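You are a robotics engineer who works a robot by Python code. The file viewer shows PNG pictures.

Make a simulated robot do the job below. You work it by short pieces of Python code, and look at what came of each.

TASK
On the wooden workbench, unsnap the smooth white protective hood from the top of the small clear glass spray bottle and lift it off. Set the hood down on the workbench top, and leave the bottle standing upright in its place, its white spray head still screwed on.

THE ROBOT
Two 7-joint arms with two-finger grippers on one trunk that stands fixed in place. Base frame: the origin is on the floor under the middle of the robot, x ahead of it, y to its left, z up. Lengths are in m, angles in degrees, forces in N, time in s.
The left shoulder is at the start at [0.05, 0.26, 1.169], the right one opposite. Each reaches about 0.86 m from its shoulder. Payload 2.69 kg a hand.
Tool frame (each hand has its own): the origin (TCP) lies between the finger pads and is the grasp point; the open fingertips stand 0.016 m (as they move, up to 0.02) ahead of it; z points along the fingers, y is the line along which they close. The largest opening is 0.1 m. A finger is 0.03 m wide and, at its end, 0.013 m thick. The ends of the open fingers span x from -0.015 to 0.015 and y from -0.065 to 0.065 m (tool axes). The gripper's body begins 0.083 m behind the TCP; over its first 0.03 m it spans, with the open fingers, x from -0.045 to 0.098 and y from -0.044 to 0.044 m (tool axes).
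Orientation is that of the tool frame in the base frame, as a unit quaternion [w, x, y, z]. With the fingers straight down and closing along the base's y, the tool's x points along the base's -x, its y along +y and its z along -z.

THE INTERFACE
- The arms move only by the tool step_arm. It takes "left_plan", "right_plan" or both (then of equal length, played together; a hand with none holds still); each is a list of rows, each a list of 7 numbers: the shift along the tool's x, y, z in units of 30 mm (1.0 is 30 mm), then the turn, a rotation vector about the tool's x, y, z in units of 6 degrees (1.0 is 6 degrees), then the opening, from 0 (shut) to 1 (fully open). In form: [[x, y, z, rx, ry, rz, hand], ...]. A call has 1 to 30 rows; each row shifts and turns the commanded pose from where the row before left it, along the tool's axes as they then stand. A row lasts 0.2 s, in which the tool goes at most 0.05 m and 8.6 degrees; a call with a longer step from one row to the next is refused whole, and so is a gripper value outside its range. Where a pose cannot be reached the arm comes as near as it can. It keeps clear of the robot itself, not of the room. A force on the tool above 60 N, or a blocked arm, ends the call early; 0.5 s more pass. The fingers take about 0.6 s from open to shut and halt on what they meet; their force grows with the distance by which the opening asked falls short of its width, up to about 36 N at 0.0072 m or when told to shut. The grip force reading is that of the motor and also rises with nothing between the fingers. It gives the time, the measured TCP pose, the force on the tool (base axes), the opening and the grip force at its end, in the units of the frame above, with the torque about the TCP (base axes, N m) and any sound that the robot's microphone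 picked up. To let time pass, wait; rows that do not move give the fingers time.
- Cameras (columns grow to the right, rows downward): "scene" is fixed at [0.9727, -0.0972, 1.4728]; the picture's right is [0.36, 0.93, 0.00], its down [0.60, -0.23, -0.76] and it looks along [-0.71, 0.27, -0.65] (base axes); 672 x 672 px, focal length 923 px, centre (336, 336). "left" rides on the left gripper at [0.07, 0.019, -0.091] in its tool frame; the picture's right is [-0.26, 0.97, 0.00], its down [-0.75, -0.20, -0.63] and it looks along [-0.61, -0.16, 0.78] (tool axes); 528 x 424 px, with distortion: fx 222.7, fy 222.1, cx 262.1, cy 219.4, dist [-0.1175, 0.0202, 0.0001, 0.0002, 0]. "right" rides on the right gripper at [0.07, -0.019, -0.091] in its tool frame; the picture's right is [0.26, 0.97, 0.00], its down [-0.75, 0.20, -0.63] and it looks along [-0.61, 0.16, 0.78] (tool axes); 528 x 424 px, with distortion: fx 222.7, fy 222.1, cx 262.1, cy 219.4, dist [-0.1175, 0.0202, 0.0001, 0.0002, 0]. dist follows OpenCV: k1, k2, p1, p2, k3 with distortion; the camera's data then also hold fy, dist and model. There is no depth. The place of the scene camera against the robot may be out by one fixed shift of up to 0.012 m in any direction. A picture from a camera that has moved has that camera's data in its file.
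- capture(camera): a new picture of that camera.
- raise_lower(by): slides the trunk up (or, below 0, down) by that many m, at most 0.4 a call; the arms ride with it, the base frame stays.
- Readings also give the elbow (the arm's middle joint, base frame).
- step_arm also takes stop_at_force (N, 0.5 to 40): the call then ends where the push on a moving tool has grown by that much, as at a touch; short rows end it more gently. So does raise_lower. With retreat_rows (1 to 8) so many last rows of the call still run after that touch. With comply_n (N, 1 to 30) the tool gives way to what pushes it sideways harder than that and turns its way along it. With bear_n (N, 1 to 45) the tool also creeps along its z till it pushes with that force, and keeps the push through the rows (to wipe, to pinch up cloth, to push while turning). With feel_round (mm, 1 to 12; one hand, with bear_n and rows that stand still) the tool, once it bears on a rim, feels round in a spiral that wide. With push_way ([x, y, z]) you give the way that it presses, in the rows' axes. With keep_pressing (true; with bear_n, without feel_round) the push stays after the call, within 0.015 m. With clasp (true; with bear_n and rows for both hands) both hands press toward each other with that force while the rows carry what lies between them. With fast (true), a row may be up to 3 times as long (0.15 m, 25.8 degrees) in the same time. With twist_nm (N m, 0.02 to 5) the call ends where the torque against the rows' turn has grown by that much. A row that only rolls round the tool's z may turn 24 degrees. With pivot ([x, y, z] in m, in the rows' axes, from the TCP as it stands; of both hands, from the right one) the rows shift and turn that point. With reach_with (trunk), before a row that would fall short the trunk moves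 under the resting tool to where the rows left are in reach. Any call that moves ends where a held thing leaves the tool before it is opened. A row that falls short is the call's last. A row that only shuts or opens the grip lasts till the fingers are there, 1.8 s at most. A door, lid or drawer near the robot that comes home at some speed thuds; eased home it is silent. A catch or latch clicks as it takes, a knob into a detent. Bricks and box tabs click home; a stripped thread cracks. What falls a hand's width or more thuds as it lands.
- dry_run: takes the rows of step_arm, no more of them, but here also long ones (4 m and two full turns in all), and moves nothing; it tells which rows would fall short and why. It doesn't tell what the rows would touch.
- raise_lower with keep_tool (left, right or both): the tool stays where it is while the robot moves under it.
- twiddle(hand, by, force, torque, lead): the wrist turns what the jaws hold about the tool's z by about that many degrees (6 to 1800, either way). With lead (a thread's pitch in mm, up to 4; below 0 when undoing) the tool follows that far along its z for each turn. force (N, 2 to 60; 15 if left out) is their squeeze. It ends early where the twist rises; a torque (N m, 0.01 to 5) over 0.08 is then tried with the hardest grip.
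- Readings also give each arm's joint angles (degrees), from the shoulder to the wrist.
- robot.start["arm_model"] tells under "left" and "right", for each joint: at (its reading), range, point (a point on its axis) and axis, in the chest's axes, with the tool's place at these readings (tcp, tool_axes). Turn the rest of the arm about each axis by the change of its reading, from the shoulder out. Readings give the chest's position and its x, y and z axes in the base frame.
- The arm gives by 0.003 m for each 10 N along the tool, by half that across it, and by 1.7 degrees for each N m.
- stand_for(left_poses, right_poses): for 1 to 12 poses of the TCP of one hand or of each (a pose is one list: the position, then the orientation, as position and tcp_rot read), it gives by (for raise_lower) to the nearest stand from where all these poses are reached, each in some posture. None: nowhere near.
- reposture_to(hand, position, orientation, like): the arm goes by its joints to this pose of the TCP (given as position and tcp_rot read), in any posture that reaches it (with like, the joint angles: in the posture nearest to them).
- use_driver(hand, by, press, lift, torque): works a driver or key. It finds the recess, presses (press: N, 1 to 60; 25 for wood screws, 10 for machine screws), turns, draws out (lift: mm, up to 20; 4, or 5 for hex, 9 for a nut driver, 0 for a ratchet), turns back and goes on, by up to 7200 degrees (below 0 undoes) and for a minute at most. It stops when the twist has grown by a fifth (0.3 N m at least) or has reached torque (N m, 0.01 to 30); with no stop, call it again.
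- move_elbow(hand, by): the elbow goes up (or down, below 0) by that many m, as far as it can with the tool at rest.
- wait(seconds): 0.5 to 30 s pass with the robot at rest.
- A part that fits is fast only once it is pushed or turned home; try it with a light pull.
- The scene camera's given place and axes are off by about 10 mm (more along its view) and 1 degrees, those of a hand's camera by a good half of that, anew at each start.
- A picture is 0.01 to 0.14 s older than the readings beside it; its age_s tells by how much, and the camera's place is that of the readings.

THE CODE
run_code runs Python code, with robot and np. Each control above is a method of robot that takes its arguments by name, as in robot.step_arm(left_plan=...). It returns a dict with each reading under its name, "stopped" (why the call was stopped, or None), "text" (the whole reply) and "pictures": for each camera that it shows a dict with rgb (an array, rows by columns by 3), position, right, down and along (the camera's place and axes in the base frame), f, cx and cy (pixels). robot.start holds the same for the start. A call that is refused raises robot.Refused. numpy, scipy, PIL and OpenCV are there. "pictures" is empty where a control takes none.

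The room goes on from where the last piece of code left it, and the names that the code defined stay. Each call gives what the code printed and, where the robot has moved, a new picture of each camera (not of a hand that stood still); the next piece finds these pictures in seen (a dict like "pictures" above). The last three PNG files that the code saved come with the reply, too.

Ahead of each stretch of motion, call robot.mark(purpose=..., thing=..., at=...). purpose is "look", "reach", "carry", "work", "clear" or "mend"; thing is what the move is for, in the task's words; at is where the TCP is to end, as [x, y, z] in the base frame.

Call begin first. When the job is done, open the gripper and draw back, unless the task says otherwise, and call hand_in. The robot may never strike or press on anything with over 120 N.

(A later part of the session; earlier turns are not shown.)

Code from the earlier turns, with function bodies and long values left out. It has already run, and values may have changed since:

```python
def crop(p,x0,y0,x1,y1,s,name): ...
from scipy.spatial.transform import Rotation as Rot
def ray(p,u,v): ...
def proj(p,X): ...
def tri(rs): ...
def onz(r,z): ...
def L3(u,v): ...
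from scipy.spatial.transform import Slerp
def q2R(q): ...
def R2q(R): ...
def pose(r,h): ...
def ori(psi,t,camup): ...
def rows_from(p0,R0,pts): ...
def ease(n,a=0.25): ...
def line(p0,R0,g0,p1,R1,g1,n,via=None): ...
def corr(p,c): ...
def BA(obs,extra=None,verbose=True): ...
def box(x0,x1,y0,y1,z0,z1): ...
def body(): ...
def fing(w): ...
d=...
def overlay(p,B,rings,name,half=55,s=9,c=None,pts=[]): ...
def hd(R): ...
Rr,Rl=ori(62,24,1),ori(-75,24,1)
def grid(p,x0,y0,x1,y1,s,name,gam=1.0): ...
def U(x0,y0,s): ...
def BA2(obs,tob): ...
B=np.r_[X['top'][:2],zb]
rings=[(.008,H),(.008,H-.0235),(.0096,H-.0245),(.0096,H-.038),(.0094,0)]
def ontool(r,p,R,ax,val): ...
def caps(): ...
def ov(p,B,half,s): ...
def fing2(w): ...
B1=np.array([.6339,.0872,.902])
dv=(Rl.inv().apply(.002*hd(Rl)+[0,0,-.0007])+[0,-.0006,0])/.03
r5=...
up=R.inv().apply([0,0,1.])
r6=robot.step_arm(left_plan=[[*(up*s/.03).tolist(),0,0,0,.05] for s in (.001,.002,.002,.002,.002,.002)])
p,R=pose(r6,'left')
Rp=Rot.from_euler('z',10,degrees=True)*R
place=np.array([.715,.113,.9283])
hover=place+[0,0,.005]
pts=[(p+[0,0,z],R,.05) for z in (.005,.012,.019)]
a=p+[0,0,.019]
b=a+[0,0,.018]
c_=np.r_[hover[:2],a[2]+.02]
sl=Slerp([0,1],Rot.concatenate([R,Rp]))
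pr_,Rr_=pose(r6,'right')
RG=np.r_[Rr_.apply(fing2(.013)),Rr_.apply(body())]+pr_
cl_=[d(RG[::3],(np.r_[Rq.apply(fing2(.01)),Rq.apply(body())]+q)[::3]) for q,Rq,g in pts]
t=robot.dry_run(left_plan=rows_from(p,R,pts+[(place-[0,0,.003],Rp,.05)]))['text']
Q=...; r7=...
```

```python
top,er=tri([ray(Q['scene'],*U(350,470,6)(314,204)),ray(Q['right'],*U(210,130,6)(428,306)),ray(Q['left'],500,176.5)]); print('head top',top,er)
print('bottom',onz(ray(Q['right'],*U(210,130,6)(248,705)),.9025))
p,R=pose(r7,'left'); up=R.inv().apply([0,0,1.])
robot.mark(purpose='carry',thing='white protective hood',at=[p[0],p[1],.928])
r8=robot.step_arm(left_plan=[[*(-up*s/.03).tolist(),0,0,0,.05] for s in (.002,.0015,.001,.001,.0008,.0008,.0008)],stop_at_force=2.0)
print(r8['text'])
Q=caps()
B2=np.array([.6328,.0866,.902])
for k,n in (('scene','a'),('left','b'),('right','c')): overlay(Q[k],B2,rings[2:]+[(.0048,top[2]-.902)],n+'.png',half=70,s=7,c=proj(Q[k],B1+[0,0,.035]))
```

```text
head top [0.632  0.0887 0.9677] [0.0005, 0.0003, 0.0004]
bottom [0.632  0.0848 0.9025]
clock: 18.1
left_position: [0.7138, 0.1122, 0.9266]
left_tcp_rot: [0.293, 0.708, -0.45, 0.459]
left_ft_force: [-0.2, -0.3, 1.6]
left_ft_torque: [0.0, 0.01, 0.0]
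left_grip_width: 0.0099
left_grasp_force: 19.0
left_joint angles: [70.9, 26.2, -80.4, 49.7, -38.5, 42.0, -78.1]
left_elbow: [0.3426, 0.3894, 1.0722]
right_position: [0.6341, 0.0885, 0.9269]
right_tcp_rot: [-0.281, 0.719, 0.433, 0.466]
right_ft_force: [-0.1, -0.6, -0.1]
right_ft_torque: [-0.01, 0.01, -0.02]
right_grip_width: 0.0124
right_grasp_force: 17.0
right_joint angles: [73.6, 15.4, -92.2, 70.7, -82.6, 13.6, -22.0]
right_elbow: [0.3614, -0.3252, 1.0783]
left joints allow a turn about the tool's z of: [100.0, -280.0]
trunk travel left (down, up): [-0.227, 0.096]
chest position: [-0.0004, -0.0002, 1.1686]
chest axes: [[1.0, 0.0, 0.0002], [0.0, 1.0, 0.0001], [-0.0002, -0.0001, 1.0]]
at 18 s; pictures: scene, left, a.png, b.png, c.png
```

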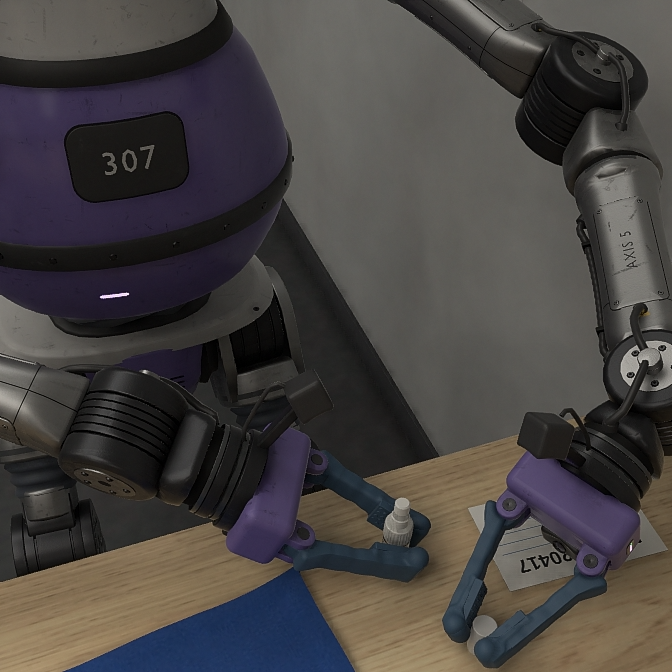

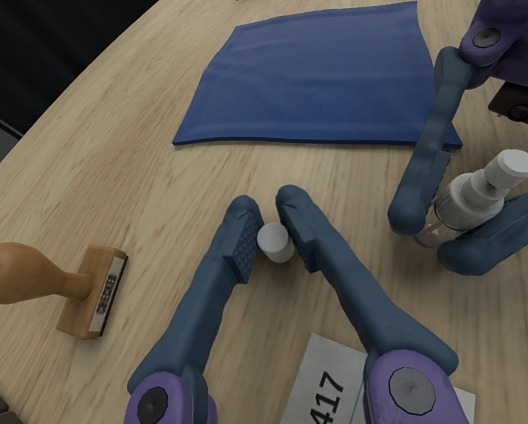

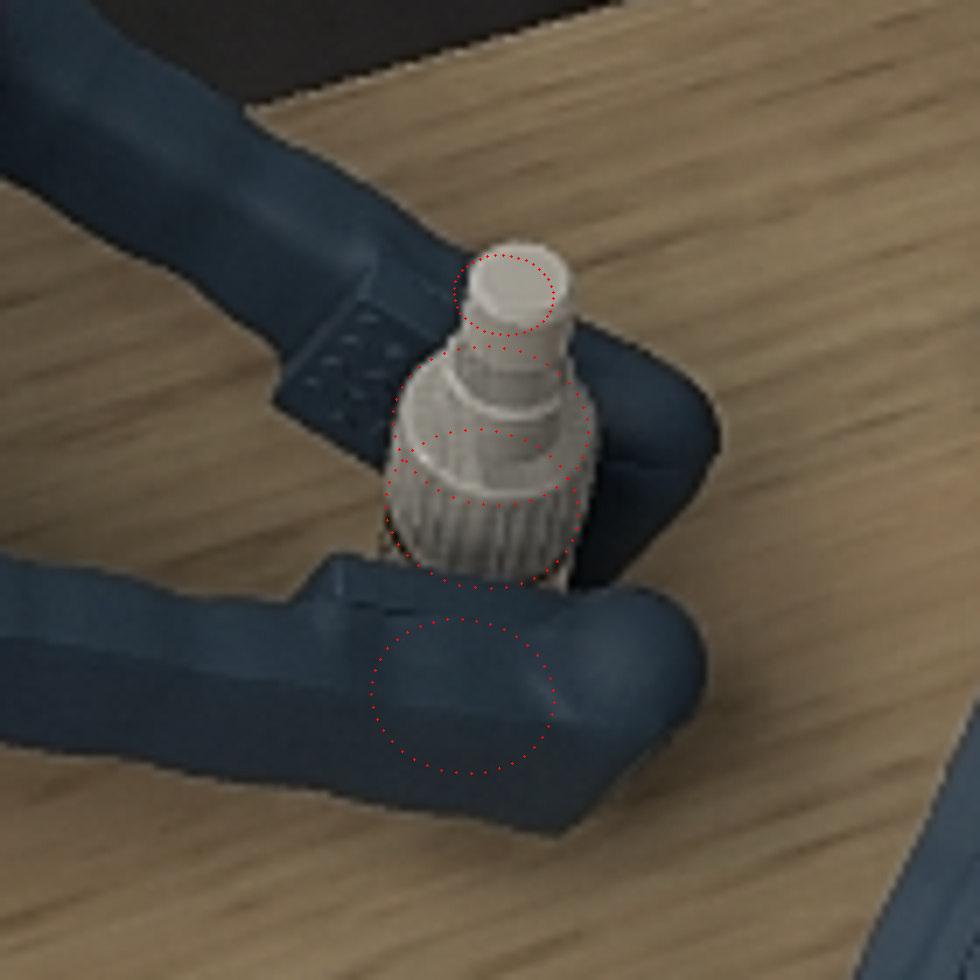

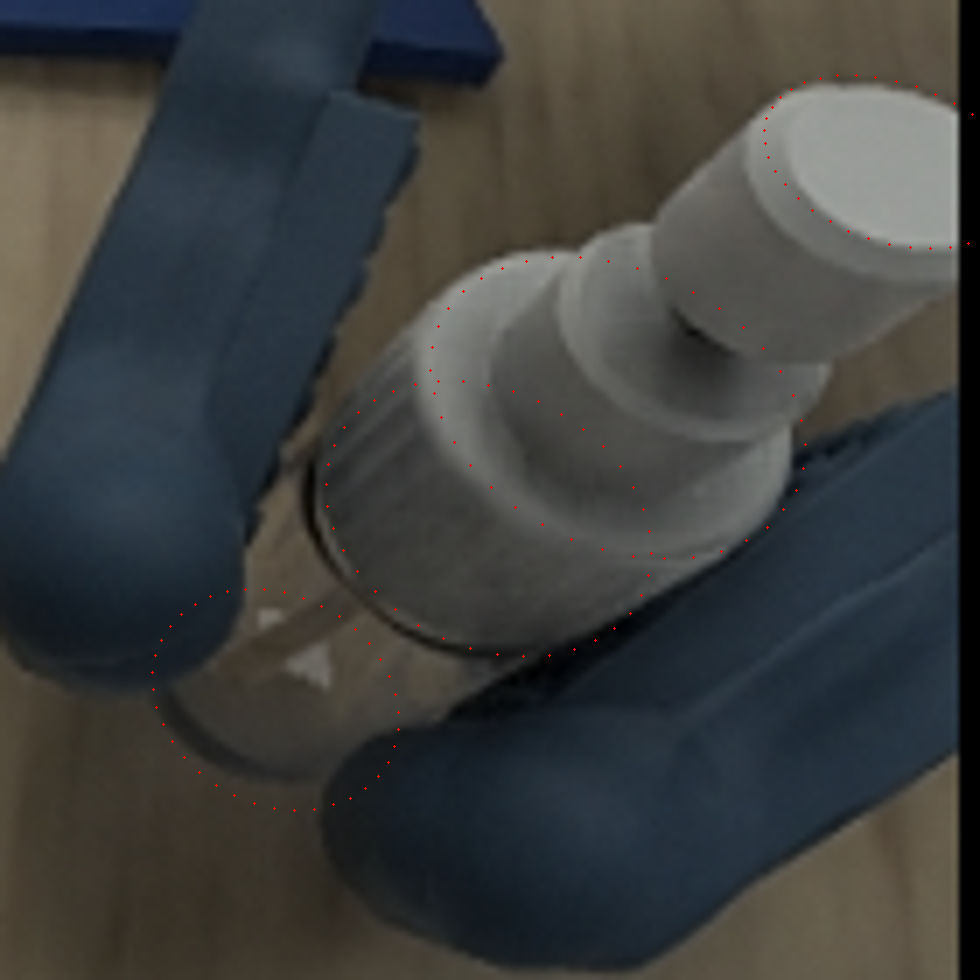

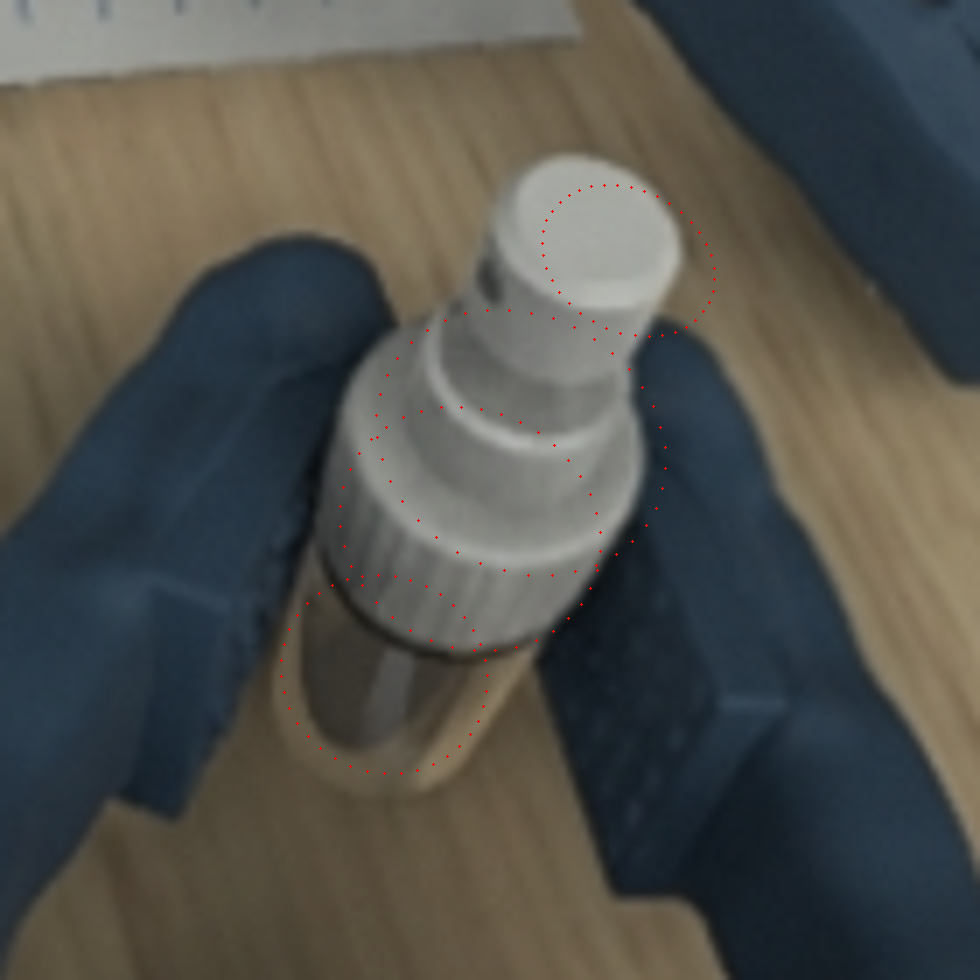

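```python
robot.mark(purpose='clear',thing='white protective hood and spray bottle',at=r8['left_position'])
r9=robot.step_arm(left_plan=[[0,0,0,0,0,0,g] for g in (.09,.125,.16,.22,.30,.32)],right_plan=[[0,0,0,0,0,0,g] for g in (.125,.16,.195,.24,.31,.36)])
print(r9['text'])
Q=caps(); grid(Q['scene'],340,472,540,672,5,'a.png',.7)
```

```text
clock: 20.5
left_position: [0.7146, 0.1121, 0.9255]
left_tcp_rot: [0.293, 0.708, -0.451, 0.458]
left_ft_force: [0.3, 0.1, -1.5]
left_mean force: [-0.05, 0.01, 0.16]
left_ft_torque: [0.05, -0.03, -0.01]
left_grip_width: 0.0332
left_grasp_force: 0.1
left_joint angles: [70.8, 26.1, -80.4, 49.4, -38.6, 42.1, -78.2]
left_elbow: [0.3397, 0.3835, 1.0745]
right_position: [0.6341, 0.0886, 0.9271]
right_tcp_rot: [-0.281, 0.718, 0.432, 0.467]
right_ft_force: [0.2, 0.3, -0.3]
right_mean force: [-0.14, 0.01, -0.09]
right_ft_torque: [0.02, -0.02, 0.0]
right_grip_width: 0.0354
right_grasp_force: 0.1
right_joint angles: [73.6, 15.4, -92.2, 70.8, -82.6, 13.6, -21.9]
right_elbow: [0.361, -0.3268, 1.0751]
left joints allow a turn about the tool's z of: [100.0, -280.0]
right joints allow a turn about the tool's z of: [320.0, -150.0]
trunk travel left (down, up): [-0.227, 0.096]
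chest position: [-0.0002, -0.0001, 1.1686]
chest axes: [[1.0, 0.0, 0.0], [0.0, 1.0, 0.0], [0.0, 0.0, 1.0]]
at 21 s; pictures: scene, right, left, a.png
```

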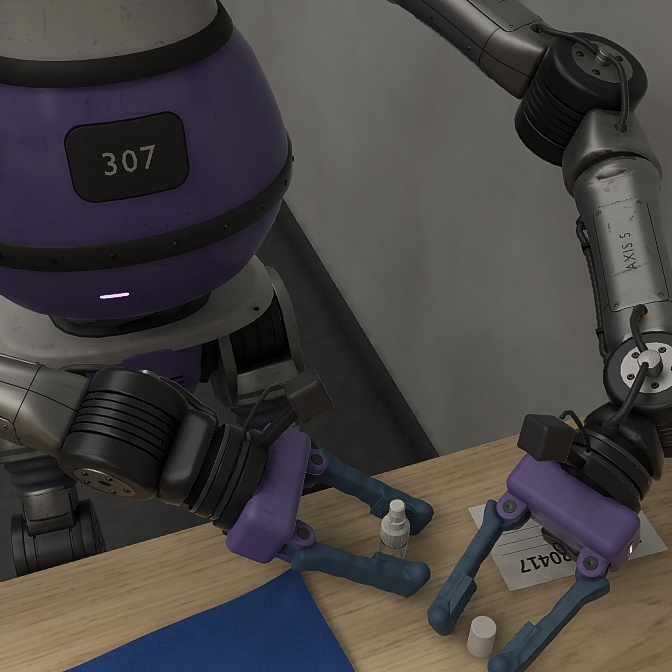

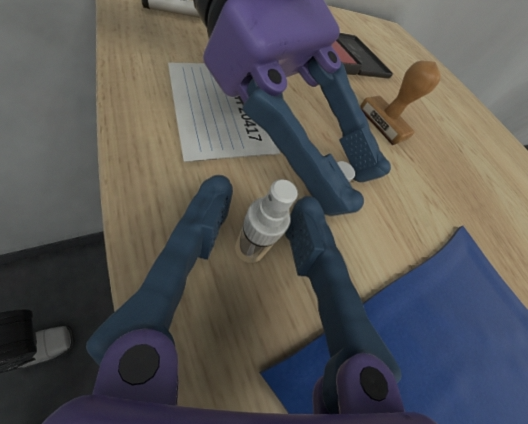

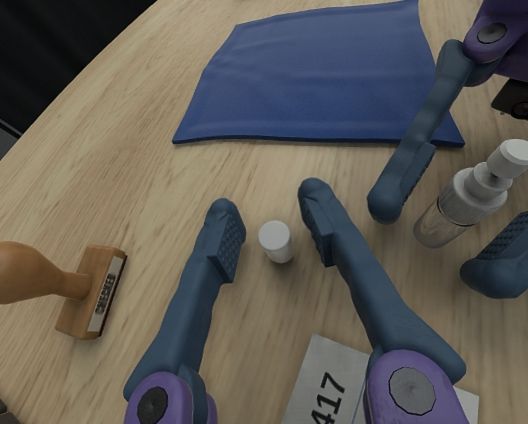

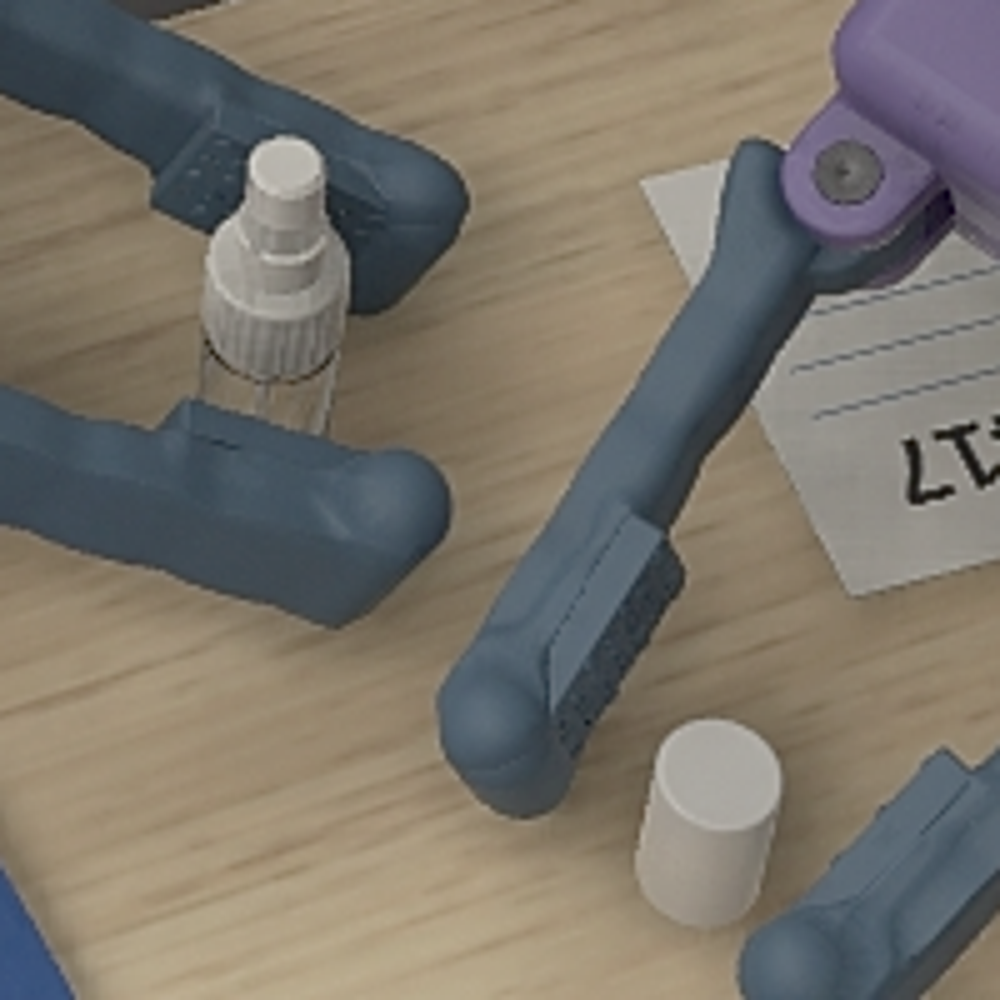

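```python
pl_,Rl_=pose(r9,'left'); pr_,Rr_=pose(r9,'right')
eL=pl_-.055*hd(Rl_)+[0,0,.10]; eR=pr_-.085*hd(Rr_)+[0,0,.09]
rowsL=rows_from(pl_,Rl_,[(q,R_,g) for (q,R_,_),g in zip(line(pl_,Rl_,0,eL,Rl_,0,8),[.33,.33,.35,.42,.5,.6,.7,.7])])
rowsR=rows_from(pr_,Rr_,[(q,R_,g) for (q,R_,_),g in zip(line(pr_,Rr_,0,eR,Rr_,0,8,via=pr_-Rr_.apply([0,0,.06])),[.36,.38,.42,.48,.55,.62,.7,.7])])
t=robot.dry_run(left_plan=rowsL,right_plan=rowsR)['text']; print(t)
if 'every row is in reach' in t:
    robot.mark(purpose='clear',thing='white protective hood and spray bottle',at=eL.tolist())
    r10=robot.step_arm(left_plan=rowsL,right_plan=rowsR); print(r10['text'])
    Q=caps(); grid(Q['scene'],340,472,540,672,5,'a.png',.7)
    print('bottle top',onz(ray(Q['scene'],*U(340,472,5)(287,166)),.9675),'start',B)
```

```text
every row is in reach
clock: 22.6
left_position: [0.6908, 0.1628, 1.0254]
left_tcp_rot: [0.294, 0.708, -0.449, 0.458]
left_ft_force: [0.3, 0.6, -0.7]
left_ft_torque: [0.05, 0.01, 0.02]
left_grip_width: 0.0701
left_grasp_force: 0.0
left_joint angles: [79.5, 39.2, -82.0, 65.3, -41.0, 43.8, -66.1]
left_elbow: [0.3136, 0.4531, 1.1234]
right_position: [0.596, 0.0129, 1.0177]
right_tcp_rot: [-0.281, 0.719, 0.433, 0.465]
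right_ft_force: [-0.2, -0.6, 0.4]
right_ft_torque: [-0.03, -0.01, -0.03]
right_grip_width: 0.0697
right_grasp_force: 0.0
right_joint angles: [87.1, 32.3, -97.5, 93.2, -90.2, 15.3, -2.9]
right_elbow: [0.3398, -0.4199, 1.1535]
left joints allow a turn about the tool's z of: [110.0, -280.0]
right joints allow a turn about the tool's z of: [320.0, -170.0]
trunk travel left (down, up): [-0.227, 0.096]
chest position: [0.0008, 0.0, 1.1706]
chest axes: [[1.0, 0.0, -0.0001], [0.0, 1.0, 0.0], [0.0001, 0.0, 1.0]]
bottle top [0.6322 0.085  0.9675] start [0.6348 0.0897 0.902 ]
at 23 s; pictures: scene, right, left, a.png
```

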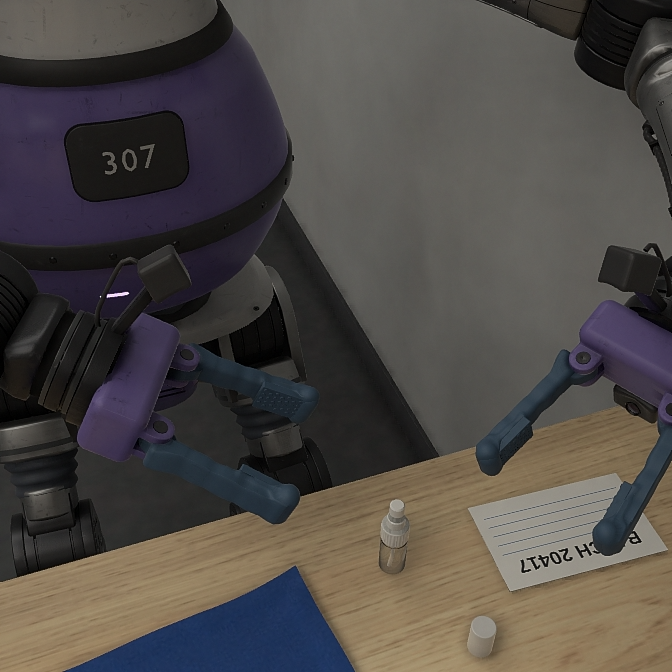

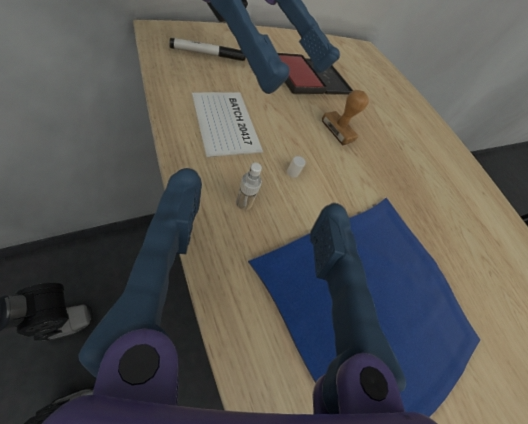

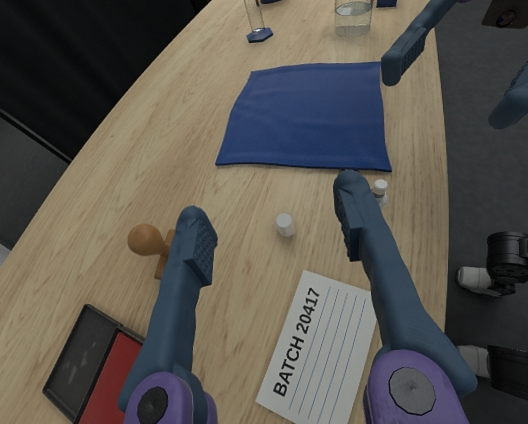

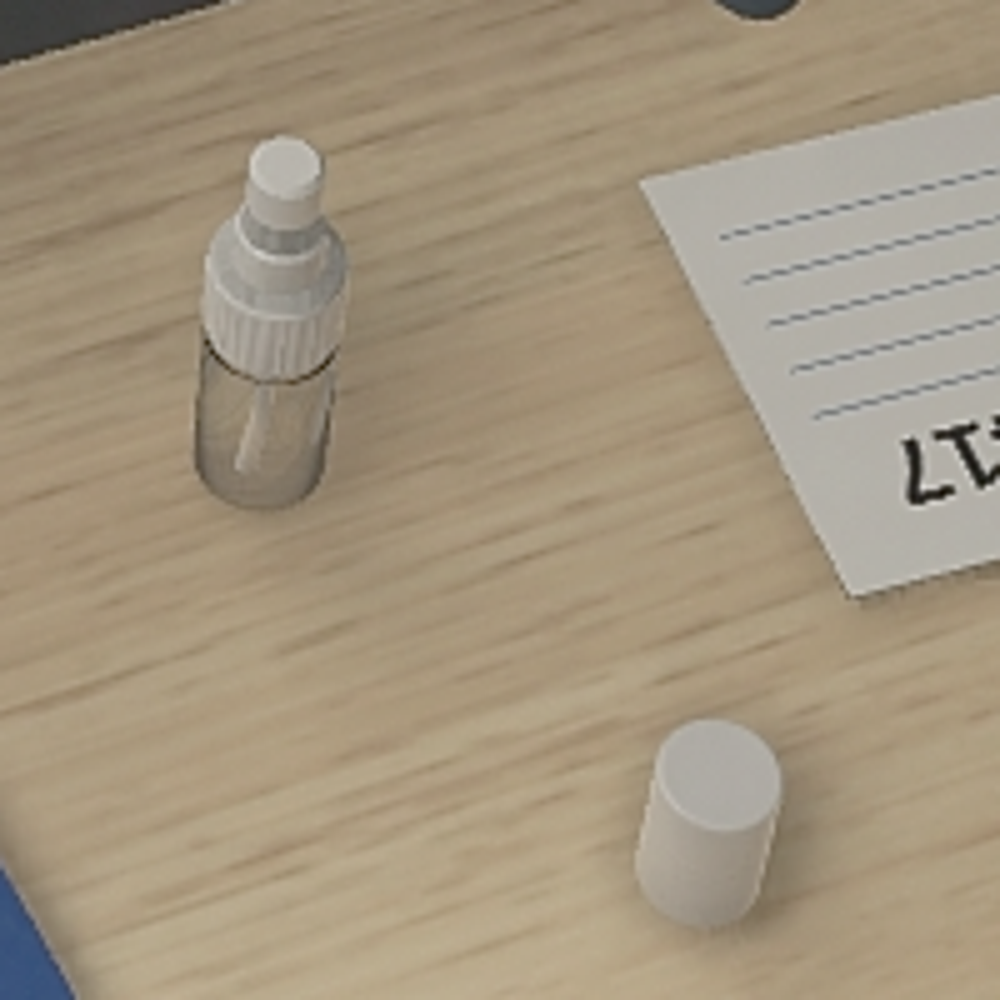

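Request:
hand_in()

```text
Handed in.
```

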